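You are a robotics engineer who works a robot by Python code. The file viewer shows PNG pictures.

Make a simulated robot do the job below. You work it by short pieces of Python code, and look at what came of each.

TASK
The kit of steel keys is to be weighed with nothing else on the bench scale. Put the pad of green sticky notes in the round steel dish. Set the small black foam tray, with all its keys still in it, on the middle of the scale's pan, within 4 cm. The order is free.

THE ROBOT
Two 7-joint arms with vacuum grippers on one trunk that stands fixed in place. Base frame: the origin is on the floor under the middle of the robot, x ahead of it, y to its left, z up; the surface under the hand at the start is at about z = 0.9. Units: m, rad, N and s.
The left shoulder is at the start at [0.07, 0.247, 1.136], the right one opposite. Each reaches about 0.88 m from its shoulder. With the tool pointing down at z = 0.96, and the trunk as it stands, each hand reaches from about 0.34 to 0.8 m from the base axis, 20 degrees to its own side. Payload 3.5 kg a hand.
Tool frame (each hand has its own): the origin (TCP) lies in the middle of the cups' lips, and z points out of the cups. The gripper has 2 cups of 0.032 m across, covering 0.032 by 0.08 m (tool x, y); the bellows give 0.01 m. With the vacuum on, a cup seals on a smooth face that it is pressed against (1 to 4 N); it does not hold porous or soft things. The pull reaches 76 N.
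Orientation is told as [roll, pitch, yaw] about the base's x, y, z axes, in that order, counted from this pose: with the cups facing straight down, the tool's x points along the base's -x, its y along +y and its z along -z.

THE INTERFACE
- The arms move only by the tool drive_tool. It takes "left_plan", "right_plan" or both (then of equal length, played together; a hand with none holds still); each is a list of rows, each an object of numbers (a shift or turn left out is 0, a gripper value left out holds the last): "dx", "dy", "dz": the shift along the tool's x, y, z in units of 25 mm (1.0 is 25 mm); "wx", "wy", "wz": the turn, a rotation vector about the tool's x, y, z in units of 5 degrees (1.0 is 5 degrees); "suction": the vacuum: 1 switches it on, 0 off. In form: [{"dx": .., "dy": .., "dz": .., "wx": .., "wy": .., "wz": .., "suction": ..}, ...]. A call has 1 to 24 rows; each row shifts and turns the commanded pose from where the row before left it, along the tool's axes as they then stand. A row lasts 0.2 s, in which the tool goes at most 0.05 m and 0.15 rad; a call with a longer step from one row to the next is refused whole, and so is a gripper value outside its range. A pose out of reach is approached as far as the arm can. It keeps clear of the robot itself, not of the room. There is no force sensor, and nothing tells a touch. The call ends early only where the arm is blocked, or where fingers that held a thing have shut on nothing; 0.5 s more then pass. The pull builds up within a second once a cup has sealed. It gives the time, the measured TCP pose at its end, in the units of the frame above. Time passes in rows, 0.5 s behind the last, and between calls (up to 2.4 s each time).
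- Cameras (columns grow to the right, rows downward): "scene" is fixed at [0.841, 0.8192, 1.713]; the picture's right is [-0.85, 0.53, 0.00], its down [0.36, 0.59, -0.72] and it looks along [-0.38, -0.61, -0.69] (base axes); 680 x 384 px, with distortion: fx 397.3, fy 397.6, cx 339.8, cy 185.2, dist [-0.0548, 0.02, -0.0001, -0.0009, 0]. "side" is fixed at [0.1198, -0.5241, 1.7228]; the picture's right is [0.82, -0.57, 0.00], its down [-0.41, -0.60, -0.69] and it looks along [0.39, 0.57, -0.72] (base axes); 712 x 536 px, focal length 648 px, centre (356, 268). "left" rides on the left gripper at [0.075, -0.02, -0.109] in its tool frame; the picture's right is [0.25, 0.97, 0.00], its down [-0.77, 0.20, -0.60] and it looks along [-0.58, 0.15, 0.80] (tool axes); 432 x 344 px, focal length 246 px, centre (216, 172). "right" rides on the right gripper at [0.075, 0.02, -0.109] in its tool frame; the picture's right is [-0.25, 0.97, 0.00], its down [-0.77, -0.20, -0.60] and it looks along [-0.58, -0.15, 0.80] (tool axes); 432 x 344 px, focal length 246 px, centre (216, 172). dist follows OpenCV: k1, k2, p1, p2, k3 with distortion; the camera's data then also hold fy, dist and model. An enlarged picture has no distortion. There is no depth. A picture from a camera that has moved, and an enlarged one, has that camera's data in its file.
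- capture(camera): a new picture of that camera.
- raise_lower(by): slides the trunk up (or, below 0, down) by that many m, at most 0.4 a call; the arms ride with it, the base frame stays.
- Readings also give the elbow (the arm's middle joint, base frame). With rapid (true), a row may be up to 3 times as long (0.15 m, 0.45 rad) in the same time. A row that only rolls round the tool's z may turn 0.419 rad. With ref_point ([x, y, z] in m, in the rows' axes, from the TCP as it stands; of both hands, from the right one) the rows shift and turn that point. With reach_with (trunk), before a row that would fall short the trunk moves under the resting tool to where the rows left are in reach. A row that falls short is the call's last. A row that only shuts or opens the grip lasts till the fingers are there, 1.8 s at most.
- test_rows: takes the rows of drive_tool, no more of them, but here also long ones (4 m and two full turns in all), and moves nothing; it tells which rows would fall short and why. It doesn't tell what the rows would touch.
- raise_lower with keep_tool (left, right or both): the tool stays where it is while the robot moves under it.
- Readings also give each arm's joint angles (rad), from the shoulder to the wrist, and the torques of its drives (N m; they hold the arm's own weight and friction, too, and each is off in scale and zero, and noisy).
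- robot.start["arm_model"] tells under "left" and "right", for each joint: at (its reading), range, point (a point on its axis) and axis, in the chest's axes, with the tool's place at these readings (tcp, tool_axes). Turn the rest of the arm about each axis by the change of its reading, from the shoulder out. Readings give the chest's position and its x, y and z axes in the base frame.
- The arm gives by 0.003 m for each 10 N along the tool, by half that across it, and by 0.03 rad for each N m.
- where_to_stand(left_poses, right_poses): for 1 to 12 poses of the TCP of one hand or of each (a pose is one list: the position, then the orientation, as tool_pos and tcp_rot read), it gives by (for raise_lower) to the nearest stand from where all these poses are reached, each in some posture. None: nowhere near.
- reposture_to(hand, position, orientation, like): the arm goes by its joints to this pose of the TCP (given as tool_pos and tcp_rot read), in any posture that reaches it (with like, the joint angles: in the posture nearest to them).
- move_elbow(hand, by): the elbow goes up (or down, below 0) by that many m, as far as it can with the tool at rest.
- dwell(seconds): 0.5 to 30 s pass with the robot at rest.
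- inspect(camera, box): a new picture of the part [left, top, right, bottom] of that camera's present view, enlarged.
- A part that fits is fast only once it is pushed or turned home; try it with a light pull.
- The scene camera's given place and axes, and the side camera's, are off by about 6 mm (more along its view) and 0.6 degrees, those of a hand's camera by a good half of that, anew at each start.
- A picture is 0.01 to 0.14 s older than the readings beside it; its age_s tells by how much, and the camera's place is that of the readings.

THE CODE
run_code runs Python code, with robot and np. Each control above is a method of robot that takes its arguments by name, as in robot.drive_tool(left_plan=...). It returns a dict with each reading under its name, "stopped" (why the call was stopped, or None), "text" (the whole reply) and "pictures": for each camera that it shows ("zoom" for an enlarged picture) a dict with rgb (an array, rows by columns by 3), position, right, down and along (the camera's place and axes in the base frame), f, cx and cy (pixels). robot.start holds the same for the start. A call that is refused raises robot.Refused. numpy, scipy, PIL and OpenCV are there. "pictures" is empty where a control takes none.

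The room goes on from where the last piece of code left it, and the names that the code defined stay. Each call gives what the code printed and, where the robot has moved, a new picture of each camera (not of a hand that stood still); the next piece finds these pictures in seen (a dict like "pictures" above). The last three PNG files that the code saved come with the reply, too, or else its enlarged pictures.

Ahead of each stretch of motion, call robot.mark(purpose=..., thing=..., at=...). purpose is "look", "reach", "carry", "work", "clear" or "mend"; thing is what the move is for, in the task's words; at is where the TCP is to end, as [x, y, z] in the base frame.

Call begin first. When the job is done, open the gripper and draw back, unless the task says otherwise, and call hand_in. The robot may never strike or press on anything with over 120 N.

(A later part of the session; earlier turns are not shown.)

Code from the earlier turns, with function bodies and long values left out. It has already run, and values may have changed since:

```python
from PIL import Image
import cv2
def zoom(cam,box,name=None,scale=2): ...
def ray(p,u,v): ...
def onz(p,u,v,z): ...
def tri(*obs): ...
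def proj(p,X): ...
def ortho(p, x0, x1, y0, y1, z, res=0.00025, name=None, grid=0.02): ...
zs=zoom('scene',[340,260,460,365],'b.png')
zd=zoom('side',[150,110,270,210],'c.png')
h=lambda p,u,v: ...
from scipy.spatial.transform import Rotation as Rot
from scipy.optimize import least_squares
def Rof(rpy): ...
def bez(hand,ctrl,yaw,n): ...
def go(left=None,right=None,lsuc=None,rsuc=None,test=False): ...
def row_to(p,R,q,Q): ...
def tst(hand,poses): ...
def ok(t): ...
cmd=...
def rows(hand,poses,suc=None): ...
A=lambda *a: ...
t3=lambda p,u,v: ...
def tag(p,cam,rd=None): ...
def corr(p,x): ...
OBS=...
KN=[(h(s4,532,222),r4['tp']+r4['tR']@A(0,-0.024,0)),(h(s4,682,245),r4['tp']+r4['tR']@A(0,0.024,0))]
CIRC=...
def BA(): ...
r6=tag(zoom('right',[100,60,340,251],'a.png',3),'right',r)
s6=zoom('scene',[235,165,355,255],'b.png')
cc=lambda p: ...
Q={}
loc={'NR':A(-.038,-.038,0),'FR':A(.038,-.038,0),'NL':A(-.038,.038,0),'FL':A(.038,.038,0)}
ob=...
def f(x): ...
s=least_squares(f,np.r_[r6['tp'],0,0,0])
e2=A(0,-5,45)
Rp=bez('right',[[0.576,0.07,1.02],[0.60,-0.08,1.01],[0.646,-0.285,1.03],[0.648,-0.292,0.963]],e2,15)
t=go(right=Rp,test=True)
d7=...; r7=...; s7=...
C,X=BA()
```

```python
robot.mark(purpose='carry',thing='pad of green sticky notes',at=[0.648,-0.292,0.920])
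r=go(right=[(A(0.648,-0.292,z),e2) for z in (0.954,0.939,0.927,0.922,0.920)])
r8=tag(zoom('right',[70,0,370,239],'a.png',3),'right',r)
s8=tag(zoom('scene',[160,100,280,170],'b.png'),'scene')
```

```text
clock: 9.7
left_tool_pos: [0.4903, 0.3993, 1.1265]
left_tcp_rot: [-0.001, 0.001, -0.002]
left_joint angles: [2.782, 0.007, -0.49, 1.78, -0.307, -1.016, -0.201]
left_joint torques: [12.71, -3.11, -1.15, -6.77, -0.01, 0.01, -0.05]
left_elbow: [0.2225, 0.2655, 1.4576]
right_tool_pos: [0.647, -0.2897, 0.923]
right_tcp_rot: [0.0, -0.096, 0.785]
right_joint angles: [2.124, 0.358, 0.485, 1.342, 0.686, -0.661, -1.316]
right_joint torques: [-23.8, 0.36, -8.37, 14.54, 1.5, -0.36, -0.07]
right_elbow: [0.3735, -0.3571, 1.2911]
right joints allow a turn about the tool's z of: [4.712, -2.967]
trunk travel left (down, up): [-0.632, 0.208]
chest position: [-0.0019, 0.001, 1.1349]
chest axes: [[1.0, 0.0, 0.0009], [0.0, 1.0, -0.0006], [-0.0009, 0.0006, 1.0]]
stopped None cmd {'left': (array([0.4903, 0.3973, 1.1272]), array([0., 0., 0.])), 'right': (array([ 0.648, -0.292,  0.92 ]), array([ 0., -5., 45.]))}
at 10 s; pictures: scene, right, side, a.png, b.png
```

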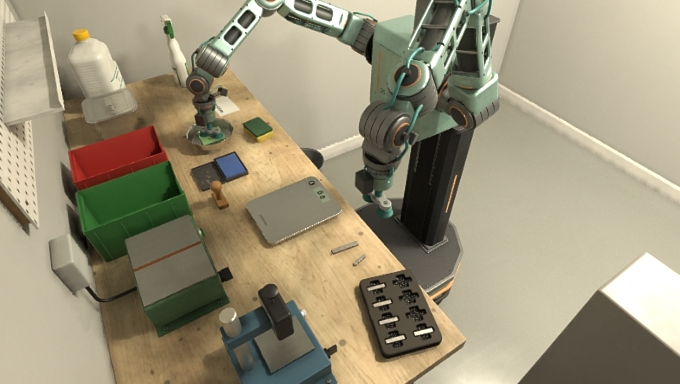

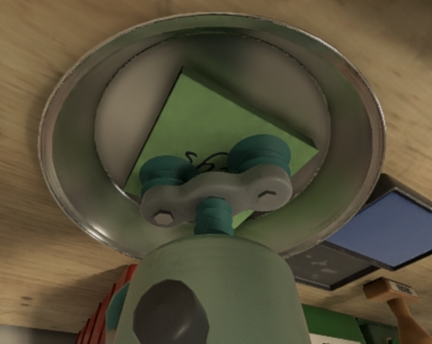

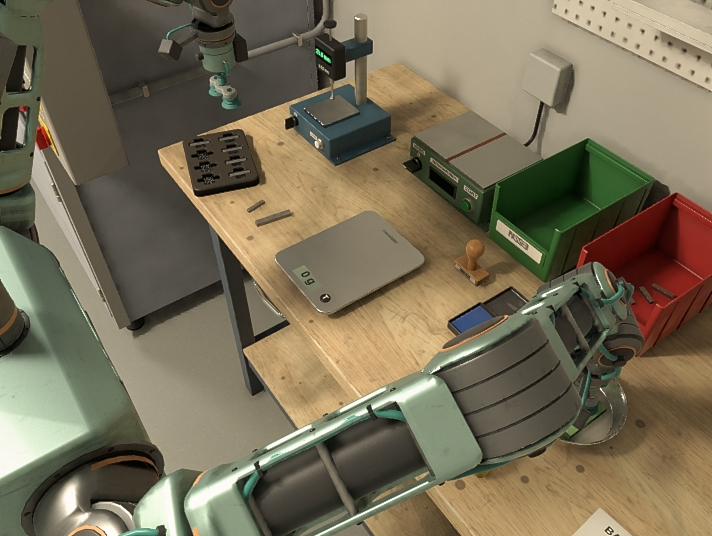

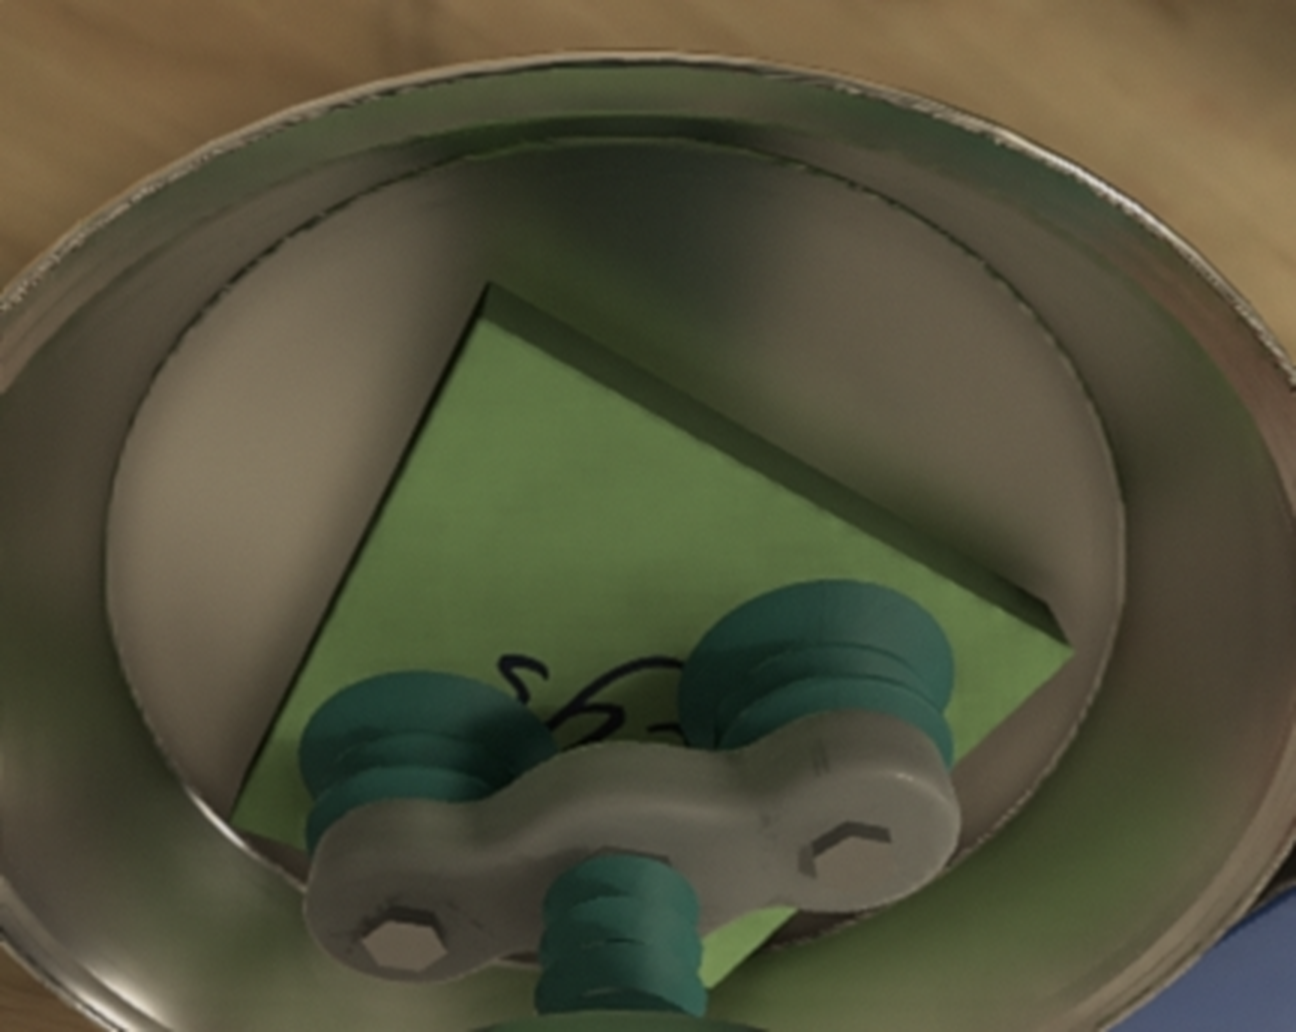

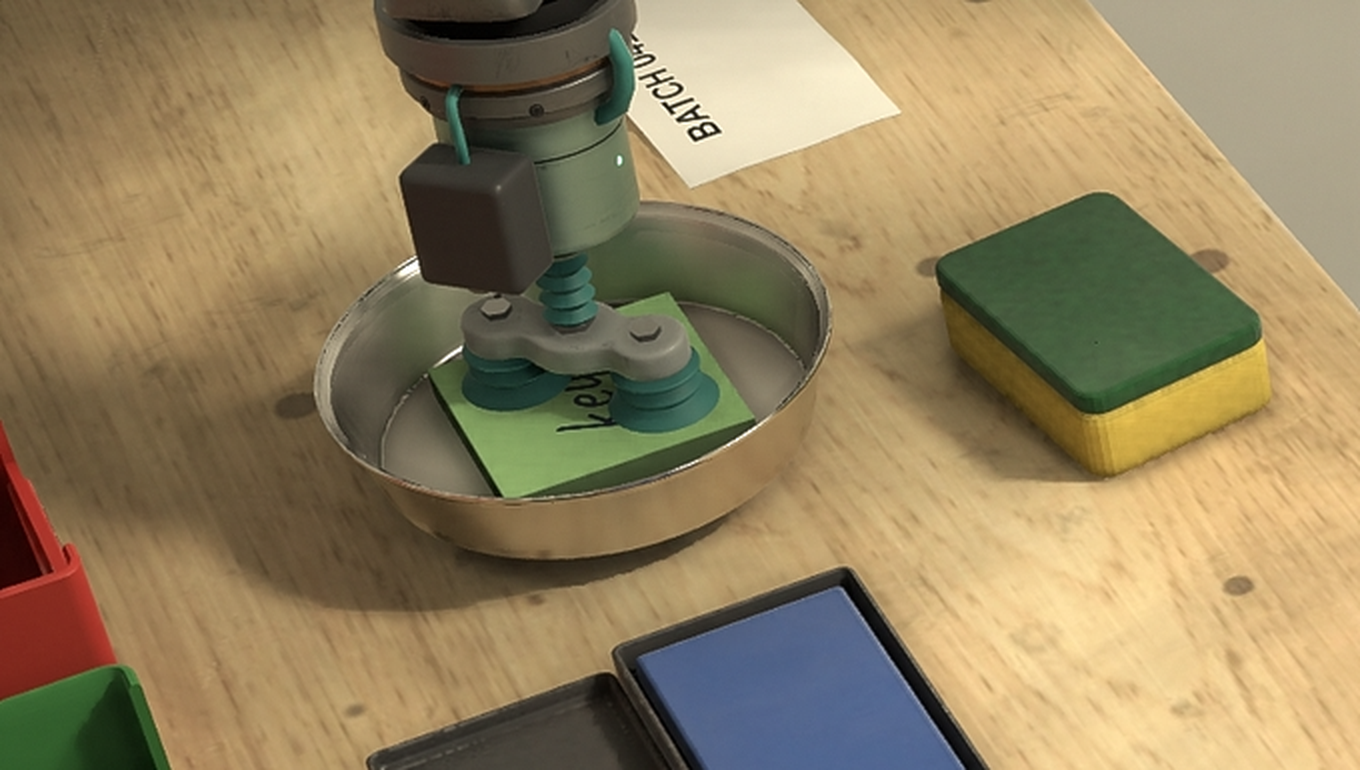

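```python
robot.mark(purpose='clear',thing='pad of green sticky notes',at=[0.58,-0.34,1.07])
pl=[cmd['right']]*3+bez('right',[[0.648,-0.292,1.02],[0.58,-0.34,1.07]],A(0,0,25),8)
r=go(right=pl,rsuc={0:0})
eL=A(0,0,-17.45)
Lp=bez('left',[[0.508,0.53,1.08],[0.5103,0.5434,0.95]],eL,11)
t=go(left=Lp,test=True)
if ok(t['text']):
    robot.mark(purpose='reach',thing='small black foam tray',at=[0.510,0.543,0.917])
    r=go(left=Lp)
    l9=tag(zoom('left',[70,20,370,259],'a.png',3),'left',r)
    s9=tag(zoom('scene',[340,260,460,365],'b.png'),'scene')
    d9=tag(zoom('side',[165,110,285,210],'c.png'),'side')
```

```text
clock: 12.8
left_tool_pos: [0.4902, 0.3985, 1.1272]
left_tcp_rot: [-0.001, 0.001, -0.002]
left_joint angles: [2.78, 0.009, -0.489, 1.78, -0.307, -1.016, -0.201]
left_joint torques: [13.23, -3.56, -1.31, -6.95, 0.0, -0.02, -0.04]
left_elbow: [0.2225, 0.2655, 1.4576]
right_tool_pos: [0.5786, -0.3388, 1.071]
right_tcp_rot: [0.0, -0.004, 0.435]
right_joint angles: [2.478, 0.414, 0.44, 1.485, 0.984, -0.853, -1.155]
right_joint torques: [18.33, -3.74, 4.81, -4.67, 0.1, -0.03, -0.07]
right_elbow: [0.2971, -0.3766, 1.3797]
right joints allow a turn about the tool's z of: [4.363, -3.142]
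trunk travel left (down, up): [-0.632, 0.208]
chest position: [0.0002, 0.0004, 1.1367]
chest axes: [[1.0, 0.0, -0.0002], [0.0, 1.0, 0.0], [0.0002, 0.0, 1.0]]
stopped None cmd {'left': (array([0.4903, 0.3973, 1.1272]), array([0., 0., 0.])), 'right': (array([ 0.58, -0.34,  1.07]), array([ 0.,  0., 25.]))}
every row is in reach
clock: 15.4
left_tool_pos: [0.5102, 0.5441, 0.9496]
left_tcp_rot: [0.0, -0.002, -0.301]
left_joint angles: [2.337, 0.288, -0.654, 1.564, -0.389, -0.735, -0.689]
left_joint torques: [17.48, -7.01, -2.34, -5.51, 0.07, 0.02, -0.01]
left_elbow: [0.3305, 0.3646, 1.3519]
right_tool_pos: [0.5788, -0.3389, 1.0707]
right_tcp_rot: [-0.002, -0.005, 0.438]
right_joint angles: [2.477, 0.412, 0.438, 1.484, 0.984, -0.853, -1.155]
right_joint torques: [18.11, -3.71, 4.64, -4.82, 0.05, -0.03, -0.06]
right_elbow: [0.2971, -0.3766, 1.3797]
left joints allow a turn about the tool's z of: [2.793, -4.538]
trunk travel left (down, up): [-0.632, 0.208]
chest position: [0.0001, 0.0002, 1.1368]
chest axes: [[1.0, 0.0, -0.0001], [0.0, 1.0, 0.0002], [0.0001, -0.0002, 1.0]]
stopped None cmd {'left': (array([0.5103, 0.5434, 0.95  ]), array([  0.  ,   0.  , -17.45])), 'right': (array([ 0.58, -0.34,  1.07]), array([ 0.,  0., 25.]))}
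at 15 s; pictures: scene, right, left, side, a.png, b.png, c.png
```

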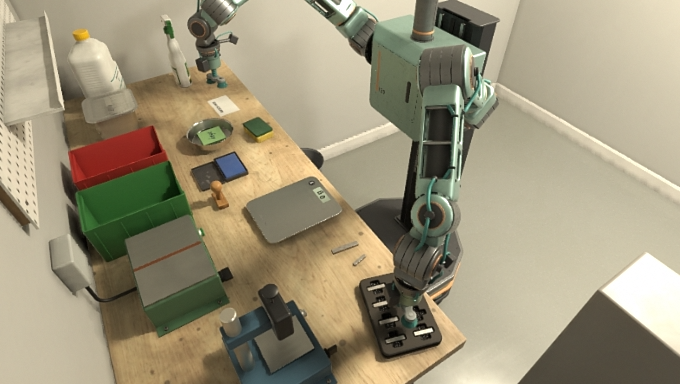

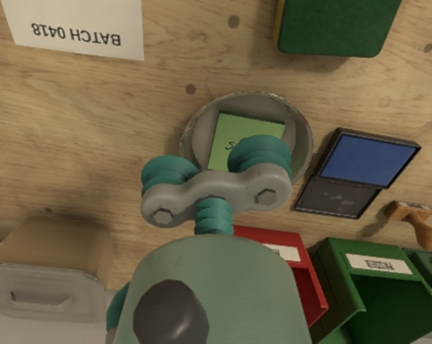

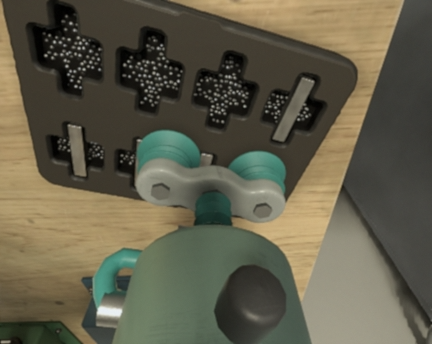

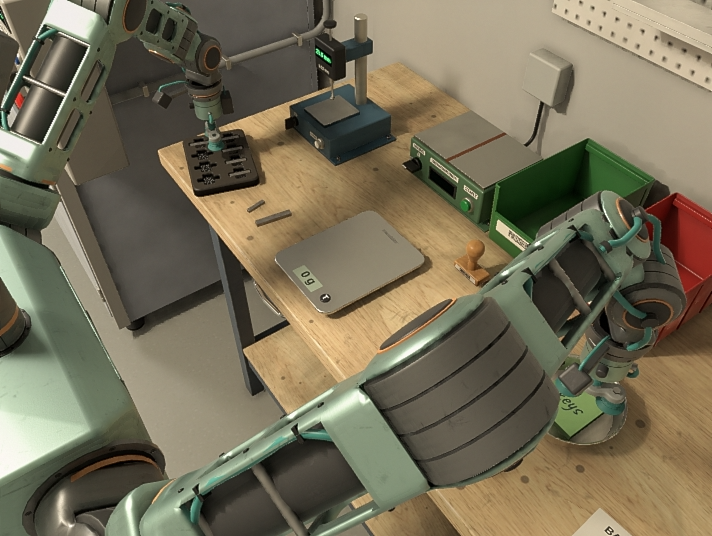

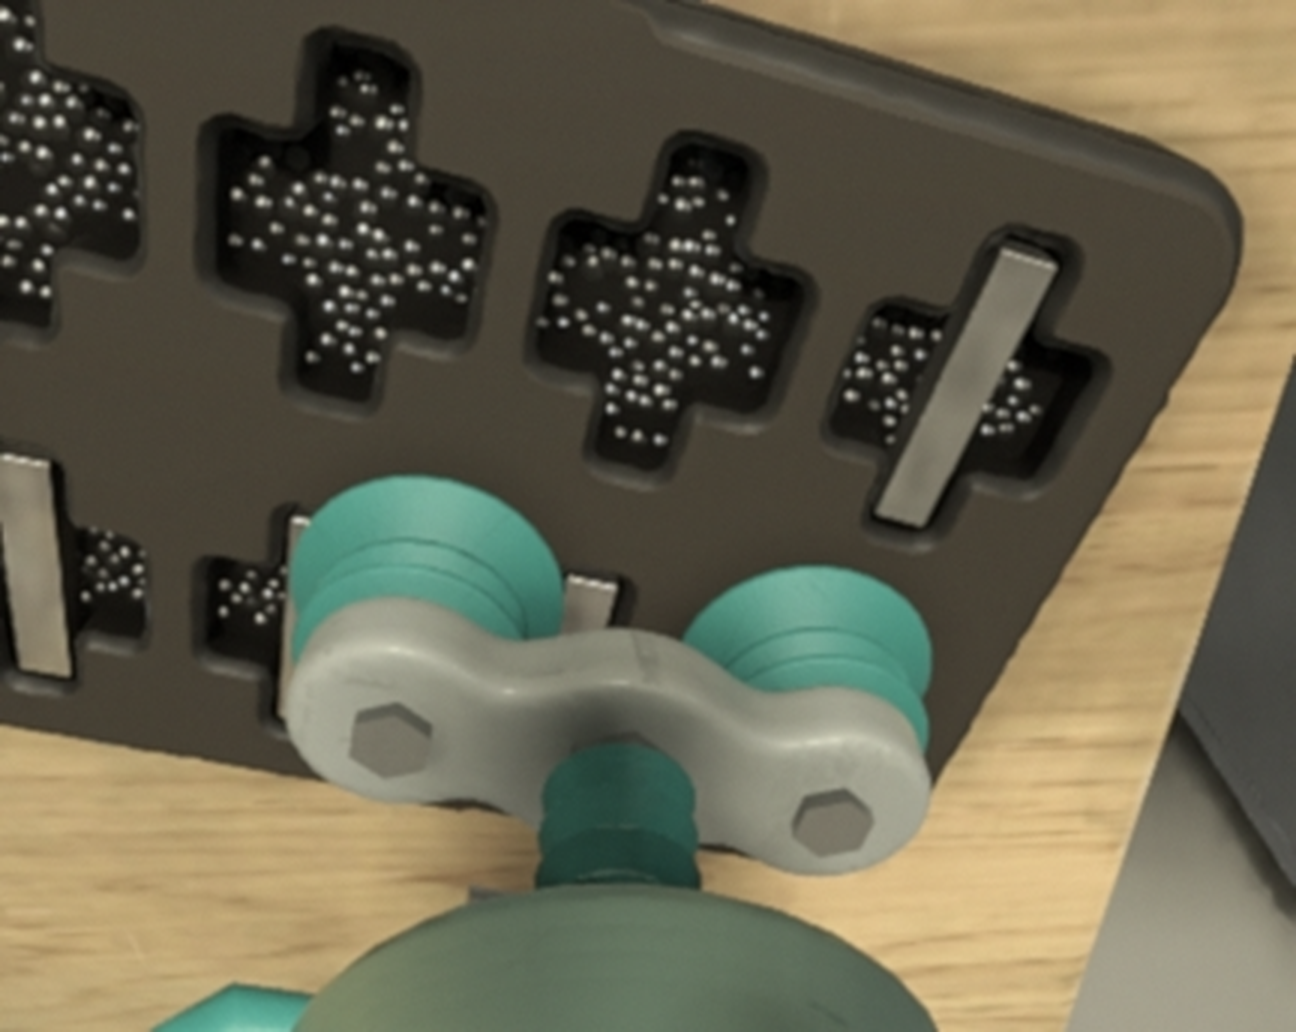

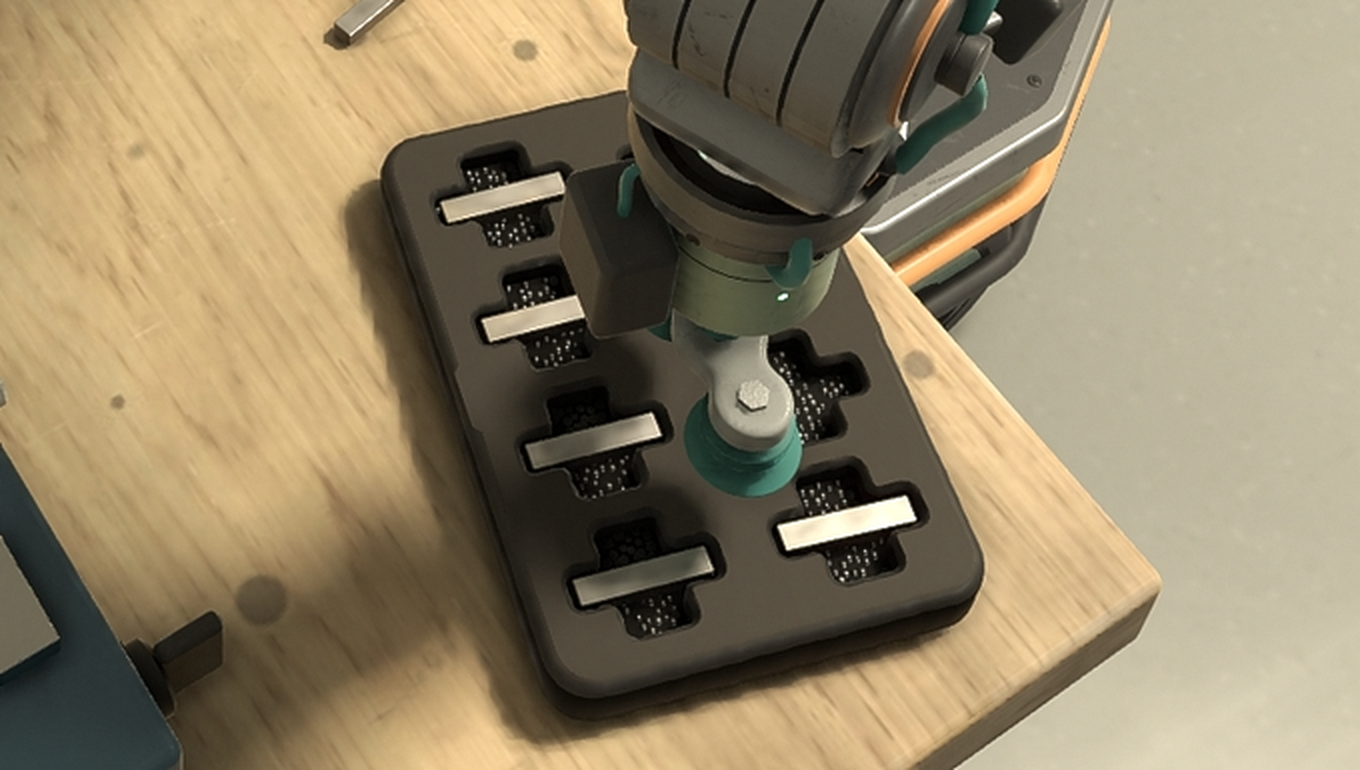

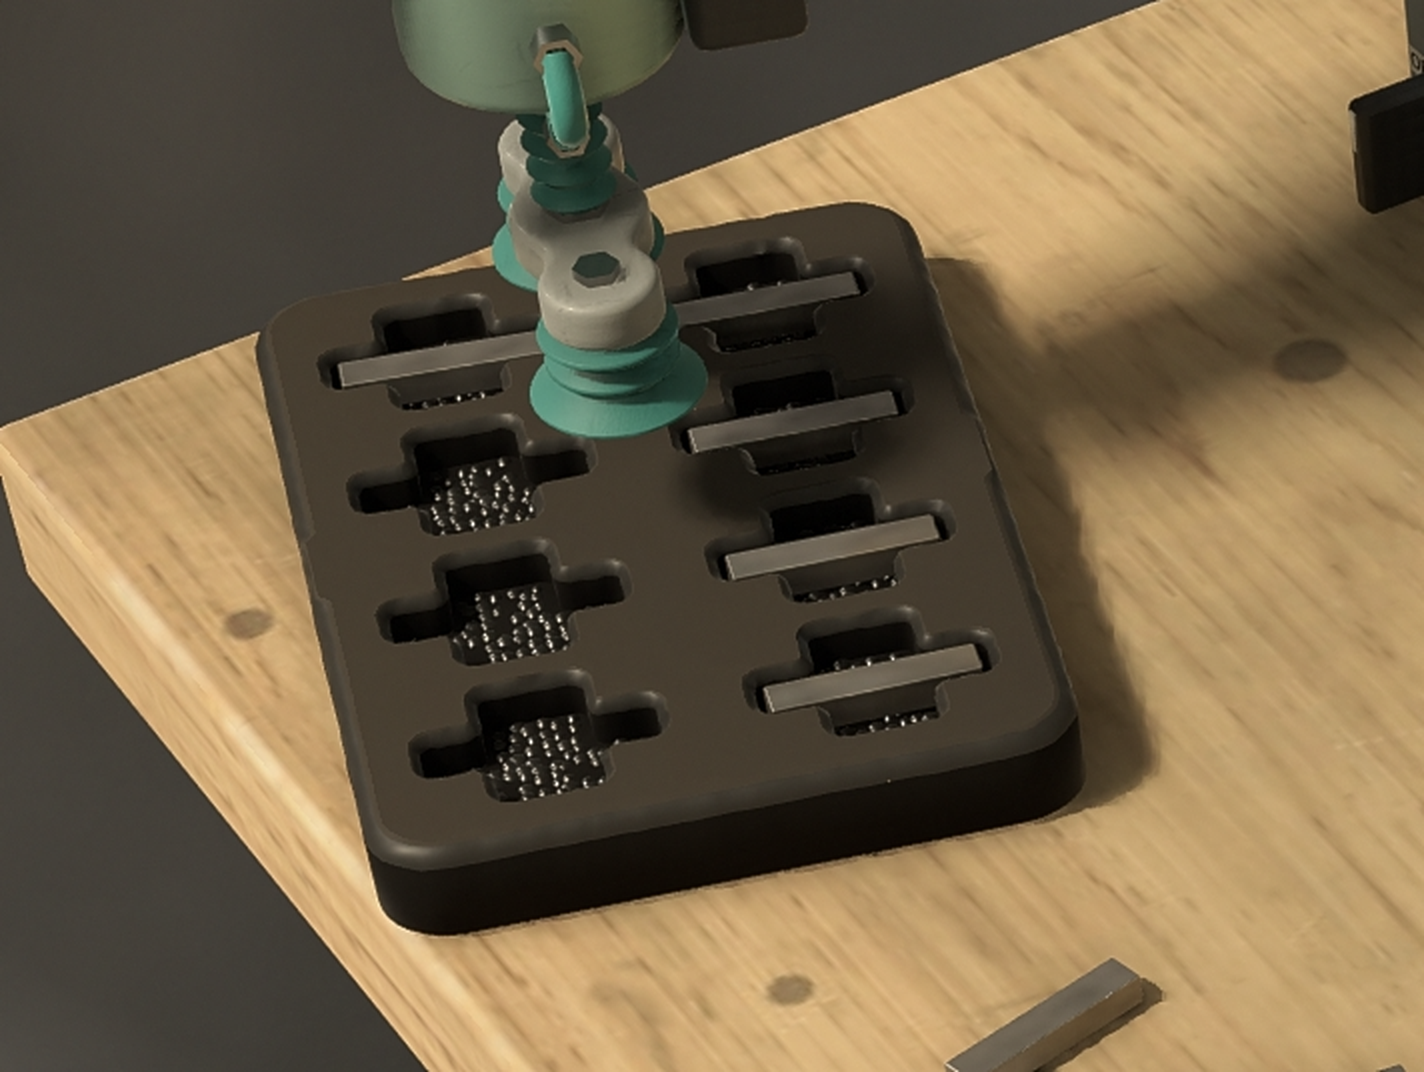

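```python
OBS['key5NR']=[t3(l9,1003,244),h(zs,910,495),h(zd,502,387)]
OBS['key5NL']=[t3(l9,1058,265),h(zs,917,519),h(zd,499,361)]
OBS['key5FL']=[t3(l9,922,526),h(zs,785,552),h(zd,703,331)]
OBS['key5FR']=[t3(l9,873,513),h(zs,777,526),h(zd,706,353)]
OBS['key3NR']=[t3(l9,568,575),h(zs,656,412),h(d9,692,453)]
OBS['key3NL']=[t3(l9,616,583),h(zs,663,435),h(d9,688,428)]
OBS['key1NL']=[t3(l9,49,459),h(zs,567,191),h(d9,763,684)]
OBS['key1FL']=[t3(l9,71,677),h(zs,446,223),h(d9,978,643)]
OBS['T_knot2'].append(h(d9,790,990))
KN+=[(h(s9,743,446),l9['tp']+l9['tR']@A(0,0.024,0)),(h(d9,619,385),l9['tp']+l9['tR']@A(0,-0.024,0)),(h(d9,579,250),l9['tp']+l9['tR']@A(0,0.024,0))]
C,X=BA()
def overlay(p,tp,yaw,z,name):
    x0,x1,y0,y1,res=0.46,0.56,0.48,0.61,0.00012
    im=ortho(cc(p),x0,x1,y0,y1,z,res=res,grid=0.01)
    for s in(-1,1):
        c=np.array(tp[:2])+s*0.024*A(-np.sin(yaw),np.cos(yaw))
        cv2.circle(im,(int((y1-c[1])/res),int((x1-c[0])/res)),int(0.016/res),(0,255,255),1)
    im=(255*(im/255.)**0.7).astype(np.uint8)
    Image.fromarray(im).save(name)
overlay(l9,l9['tp'],-0.303,0.921,'a.png');overlay(zs,l9['tp'],-0.303,0.921,'b.png');overlay(d9,l9['tp'],-0.303,0.921,'c.png')
for s,pts in [(-1,[(290,585),(320,510),(415,475),(510,507),(562,600)]),(1,[(700,618),(760,576),(820,566),(900,597),(932,660)])]:
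    Q=np.array([l9['tR'].T@(onz(cc(l9),u/3,v/3,l9['tp'][2]+0.0005)-l9['tp']) for u,v in pts])
    print(least_squares(lambda c:np.hypot(Q[:,0]-c[0],Q[:,1]-c[1])-c[2],[0,s*.024,.016]).x)
```

```text
rms 0.36303748429293387 2.1004980267792406
[[ 0.0042  0.0054  0.0059 -0.0031 -0.0025  0.0027]
 [-0.0027 -0.0007 -0.0017  0.0011  0.0007  0.005 ]
 [ 0.0002 -0.0019 -0.0006 -0.0024  0.0007  0.003 ]
 [ 0.     -0.0033  0.0021  0.0002  0.0081 -0.0043]]
zt zp zk cx cy zf rf zr rr [ 0.9018  0.9297  0.9198  0.6476 -0.2896  0.9141  0.0633  0.9426  0.075 ] [0.0006 0.0006 0.0006 0.0006 0.0006 0.0009 0.0003 0.0007 0.0003]
key5 [0.4941 0.5913 0.9198]
key1 [0.5158 0.4529 0.9198]
key2 [0.528  0.4929 0.9198]
key3 [0.5406 0.5329 0.9198]
key4 [0.5535 0.5728 0.9198]
T_knot [0.4347 0.5589 0.9018]
T_knot2 [0.4697 0.4025 0.9018]
T_k3 [ 0.6876 -0.2338  0.9018]
T_k4 [ 0.7202 -0.3649  0.9018]
T_k5 [ 0.7473 -0.2127  0.9018]
pFL [0.616  0.1708 0.9297]
pFR [0.6159 0.0955 0.9296]
pNR [0.5403 0.0956 0.9296]
pNL [0.5402 0.1711 0.9297]
pY [0.5649 0.1336 0.9296]
pY2 [0.5833 0.1229 0.9297]
sFR [0.6158 0.0948 0.9205]
sNR [0.5409 0.0959 0.9187]
tare [0.4746 0.0781 0.9216]
ink1 [ 0.6746 -0.1755  0.9149]
hNR [ 0.6093 -0.3275  0.965 ]
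hFR [ 0.6852 -0.3271  0.9653]
hNL [ 0.6094 -0.2513  0.965 ]
hNRb [ 0.6096 -0.3275  0.9558]
key5NR [0.4738 0.5942 0.9198]
key5NL [0.4769 0.6014 0.9199]
key5FL [0.5147 0.5886 0.9198]
key5FR [0.5119 0.5813 0.9198]
key3NR [0.5202 0.5351 0.9198]
key3NL [0.5228 0.5423 0.9198]
key1NL [0.4978 0.4621 0.9198]
key1FL [0.5367 0.4508 0.9198]
[-0.0008 -0.0246  0.0165]
[-0.0009  0.0242  0.0164]
at 15 s; pictures: a.png, b.png, c.png
```

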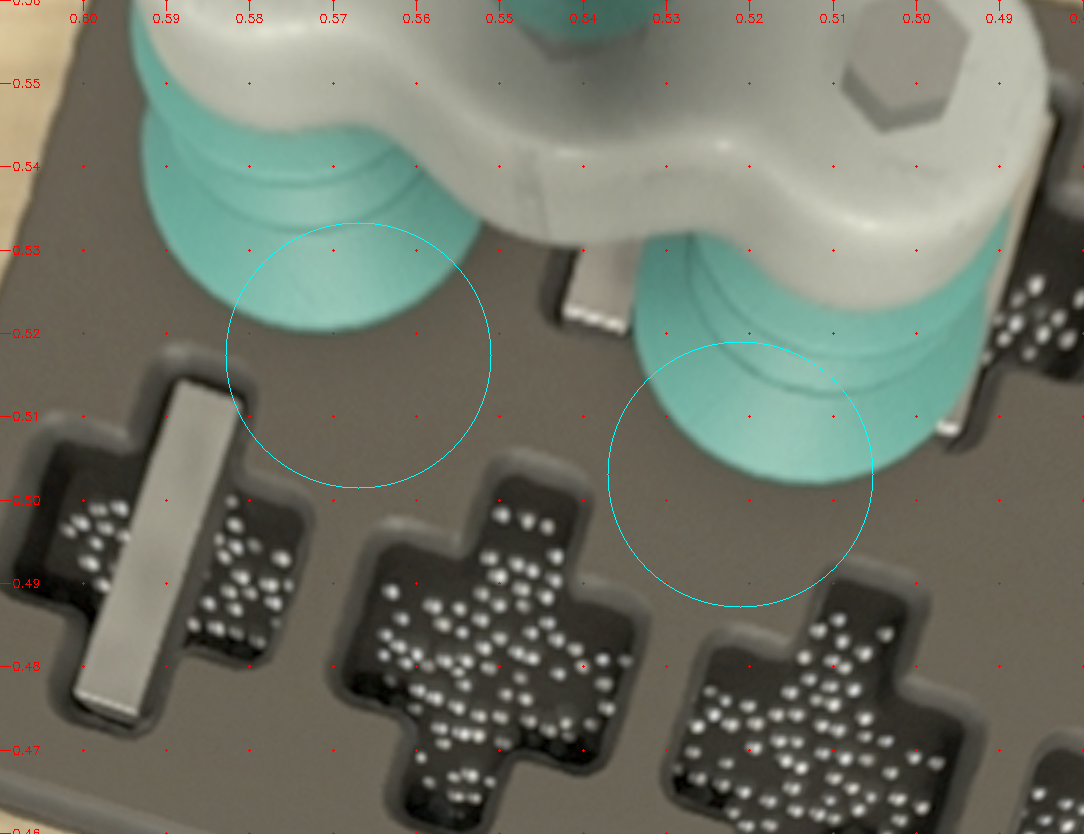

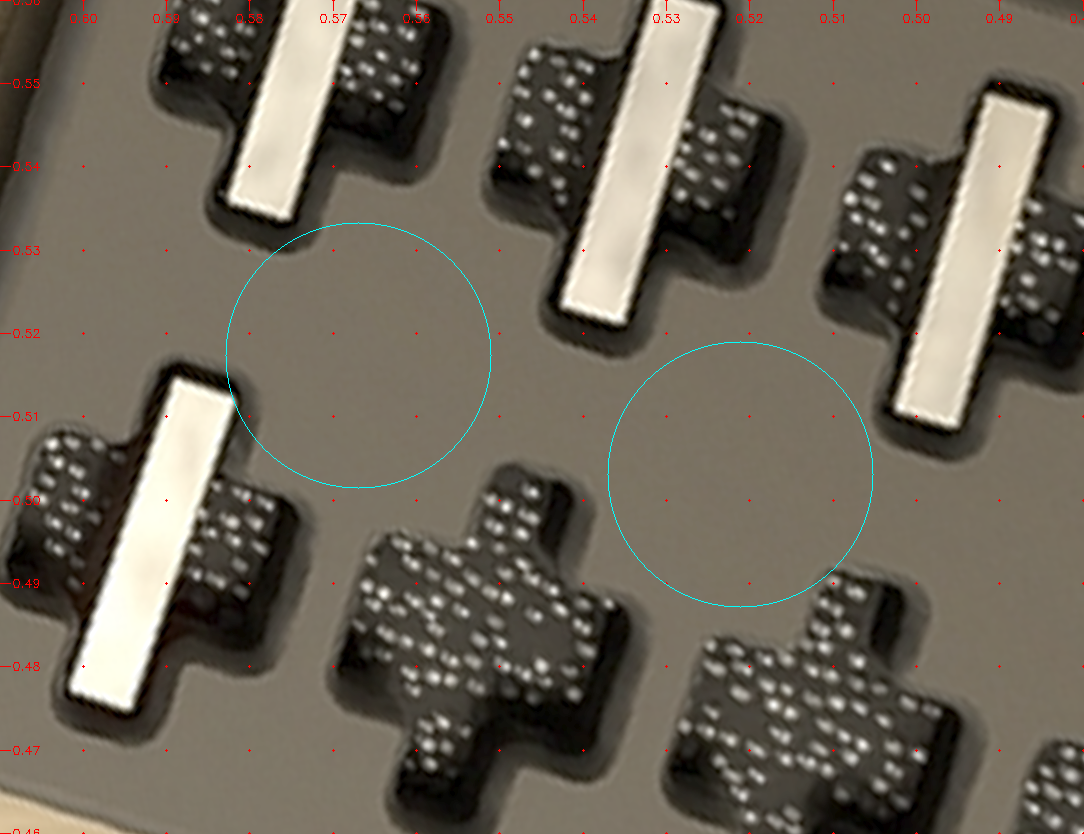

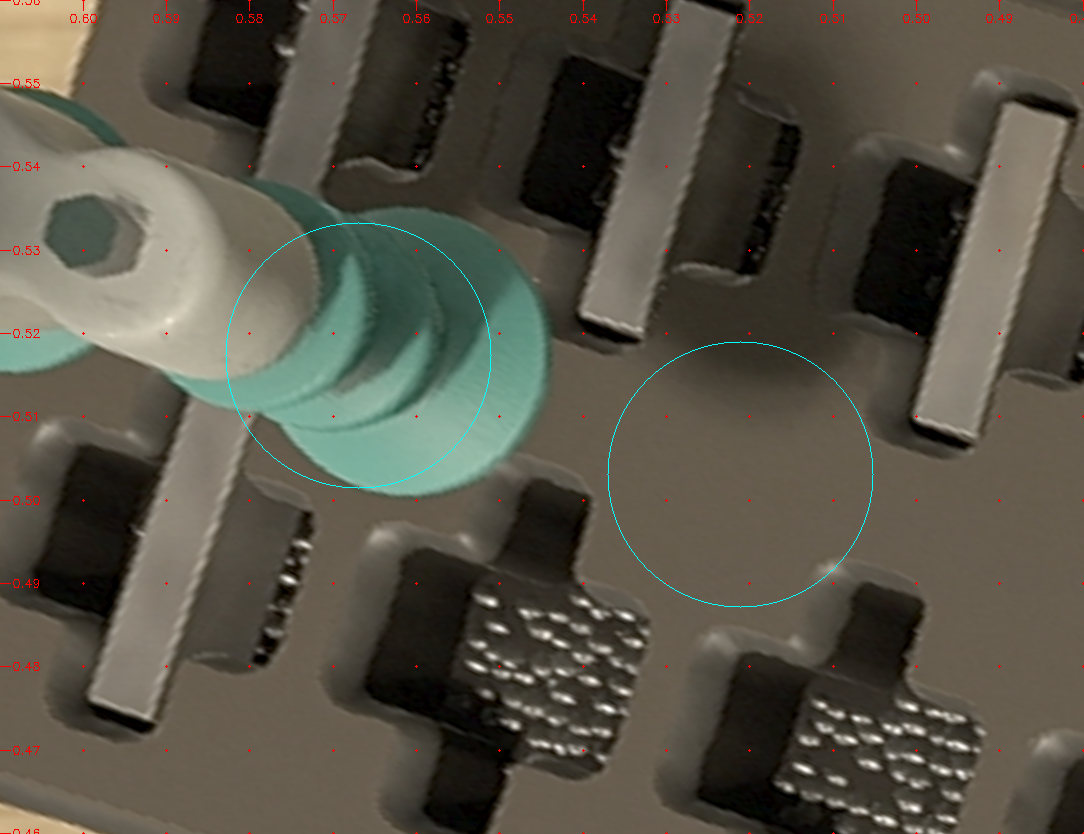

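```python
gx,gy=0.5111,0.5418
robot.mark(purpose='reach',thing='small black foam tray',at=[gx,gy,0.916])
r=go(left=[(A(gx,gy,z),eL) for z in (0.941,0.929,0.921,0.916,0.916)],lsuc={2:1})
l10=tag(zoom('left',[70,20,370,259],'a.png',3),'left',r)
d10=tag(zoom('side',[165,110,285,210],'c.png'),'side')
```

```text
clock: 16.5
left_tool_pos: [0.5116, 0.5422, 0.9198]
left_tcp_rot: [0.002, 0.0, -0.303]
left_joint angles: [2.276, 0.3, -0.628, 1.557, -0.382, -0.681, -0.686]
left_joint torques: [-12.13, 6.69, 3.93, 11.59, -0.27, -0.44, 0.04]
left_elbow: [0.3415, 0.3715, 1.3322]
right_tool_pos: [0.5773, -0.3407, 1.0711]
right_tcp_rot: [-0.002, -0.005, 0.438]
right_joint angles: [2.477, 0.412, 0.44, 1.484, 0.984, -0.853, -1.155]
right_joint torques: [17.81, -2.57, 4.87, -4.56, -0.02, 0.05, -0.01]
right_elbow: [0.2971, -0.3766, 1.3797]
left joints allow a turn about the tool's z of: [2.793, -4.538]
trunk travel left (down, up): [-0.632, 0.208]
chest position: [0.0001, -0.001, 1.1362]
chest axes: [[1.0, 0.0001, 0.0007], [-0.0001, 1.0, 0.0009], [-0.0007, -0.0009, 1.0]]
stopped None cmd {'left': (array([0.5111, 0.5418, 0.916 ]), array([  0.  ,   0.  , -17.45])), 'right': (array([ 0.58, -0.34,  1.07]), array([ 0.,  0., 25.]))}
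at 16 s; pictures: scene, left, side, a.png, c.png
```

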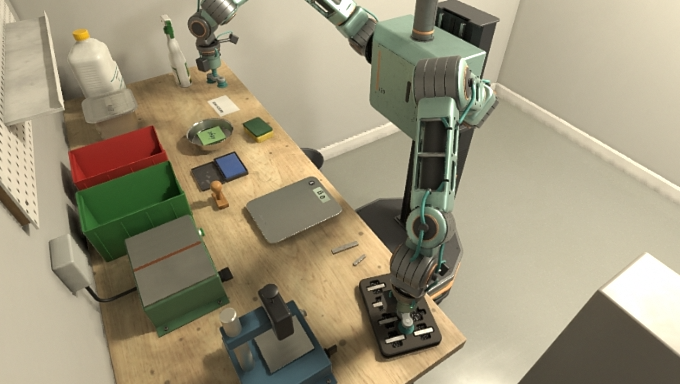

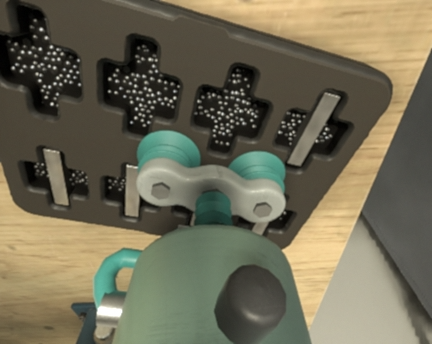

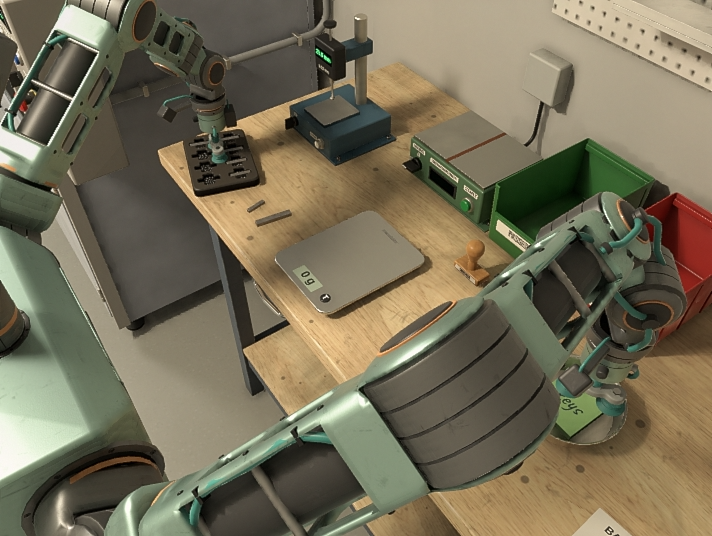

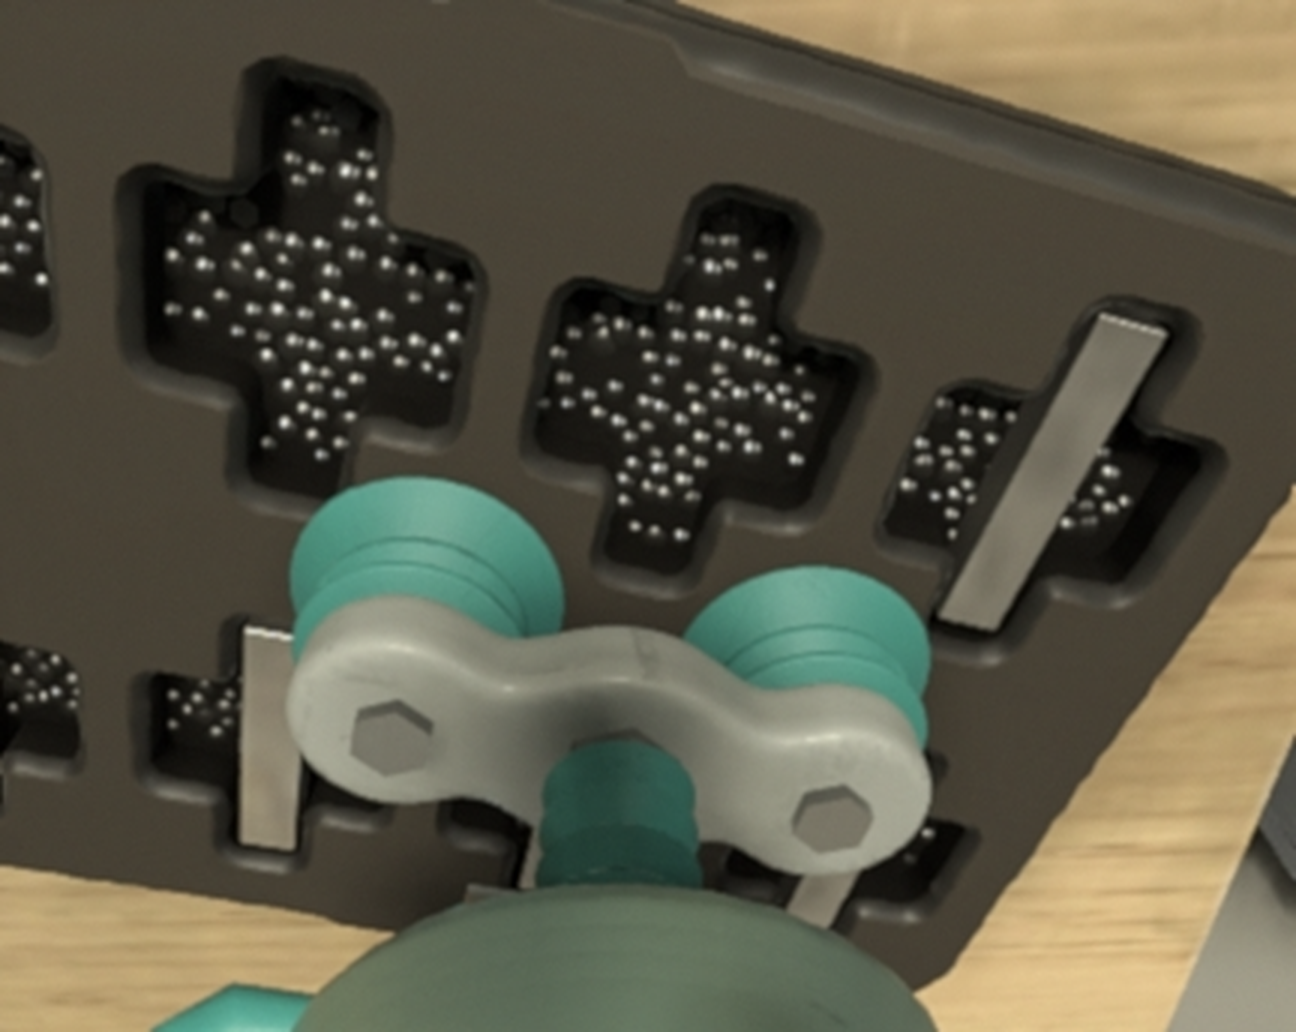

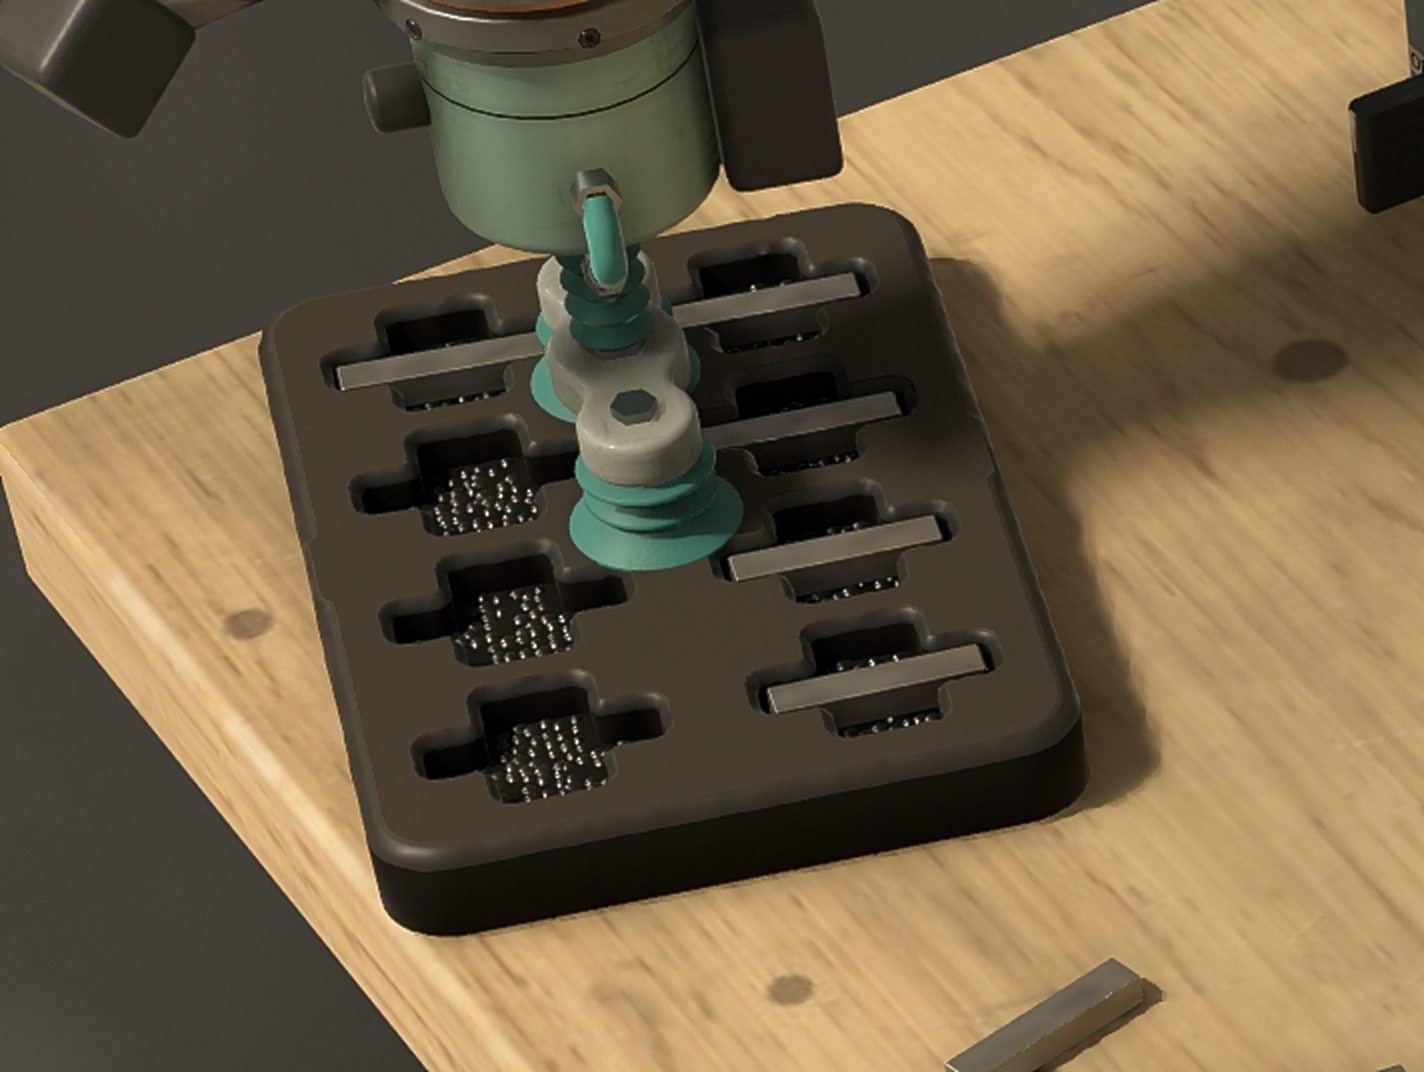

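```python
robot.mark(purpose='carry',thing='small black foam tray',at=[0.572,0.155,0.938])
r=go(left=[(A(gx,gy-dy,z),eL) for dy,z in ((0,0.920),(0,0.927),(0.001,0.939),(0.003,0.952))])
l11=tag(zoom('left',[70,20,370,259],'a.png',3),'left',r)
d11=tag(zoom('side',[165,110,285,210],'c.png'),'side')
```

```text
clock: 17.7
left_tool_pos: [0.5105, 0.5391, 0.9529]
left_tcp_rot: [0.0, 0.002, -0.305]
left_joint angles: [2.346, 0.276, -0.651, 1.574, -0.387, -0.737, -0.686]
left_joint torques: [-10.33, 7.38, 1.46, 9.83, 0.54, -0.69, 0.08]
left_elbow: [0.3273, 0.3626, 1.3564]
right_tool_pos: [0.5778, -0.3397, 1.0707]
right_tcp_rot: [-0.002, -0.005, 0.438]
right_joint angles: [2.477, 0.412, 0.438, 1.484, 0.984, -0.855, -1.155]
right_joint torques: [18.25, -2.96, 4.53, -4.63, -0.01, 0.03, -0.06]
right_elbow: [0.2971, -0.3766, 1.3797]
left joints allow a turn about the tool's z of: [2.793, -4.538]
trunk travel left (down, up): [-0.632, 0.208]
chest position: [0.0005, -0.0007, 1.1358]
chest axes: [[1.0, 0.0, 0.0], [0.0, 1.0, 0.0002], [0.0, -0.0002, 1.0]]
stopped None cmd {'left': (array([0.5111, 0.5388, 0.952 ]), array([  0.  ,   0.  , -17.45])), 'right': (array([ 0.58, -0.34,  1.07]), array([ 0.,  0., 25.]))}
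at 18 s; pictures: scene, left, side, a.png, c.png
```

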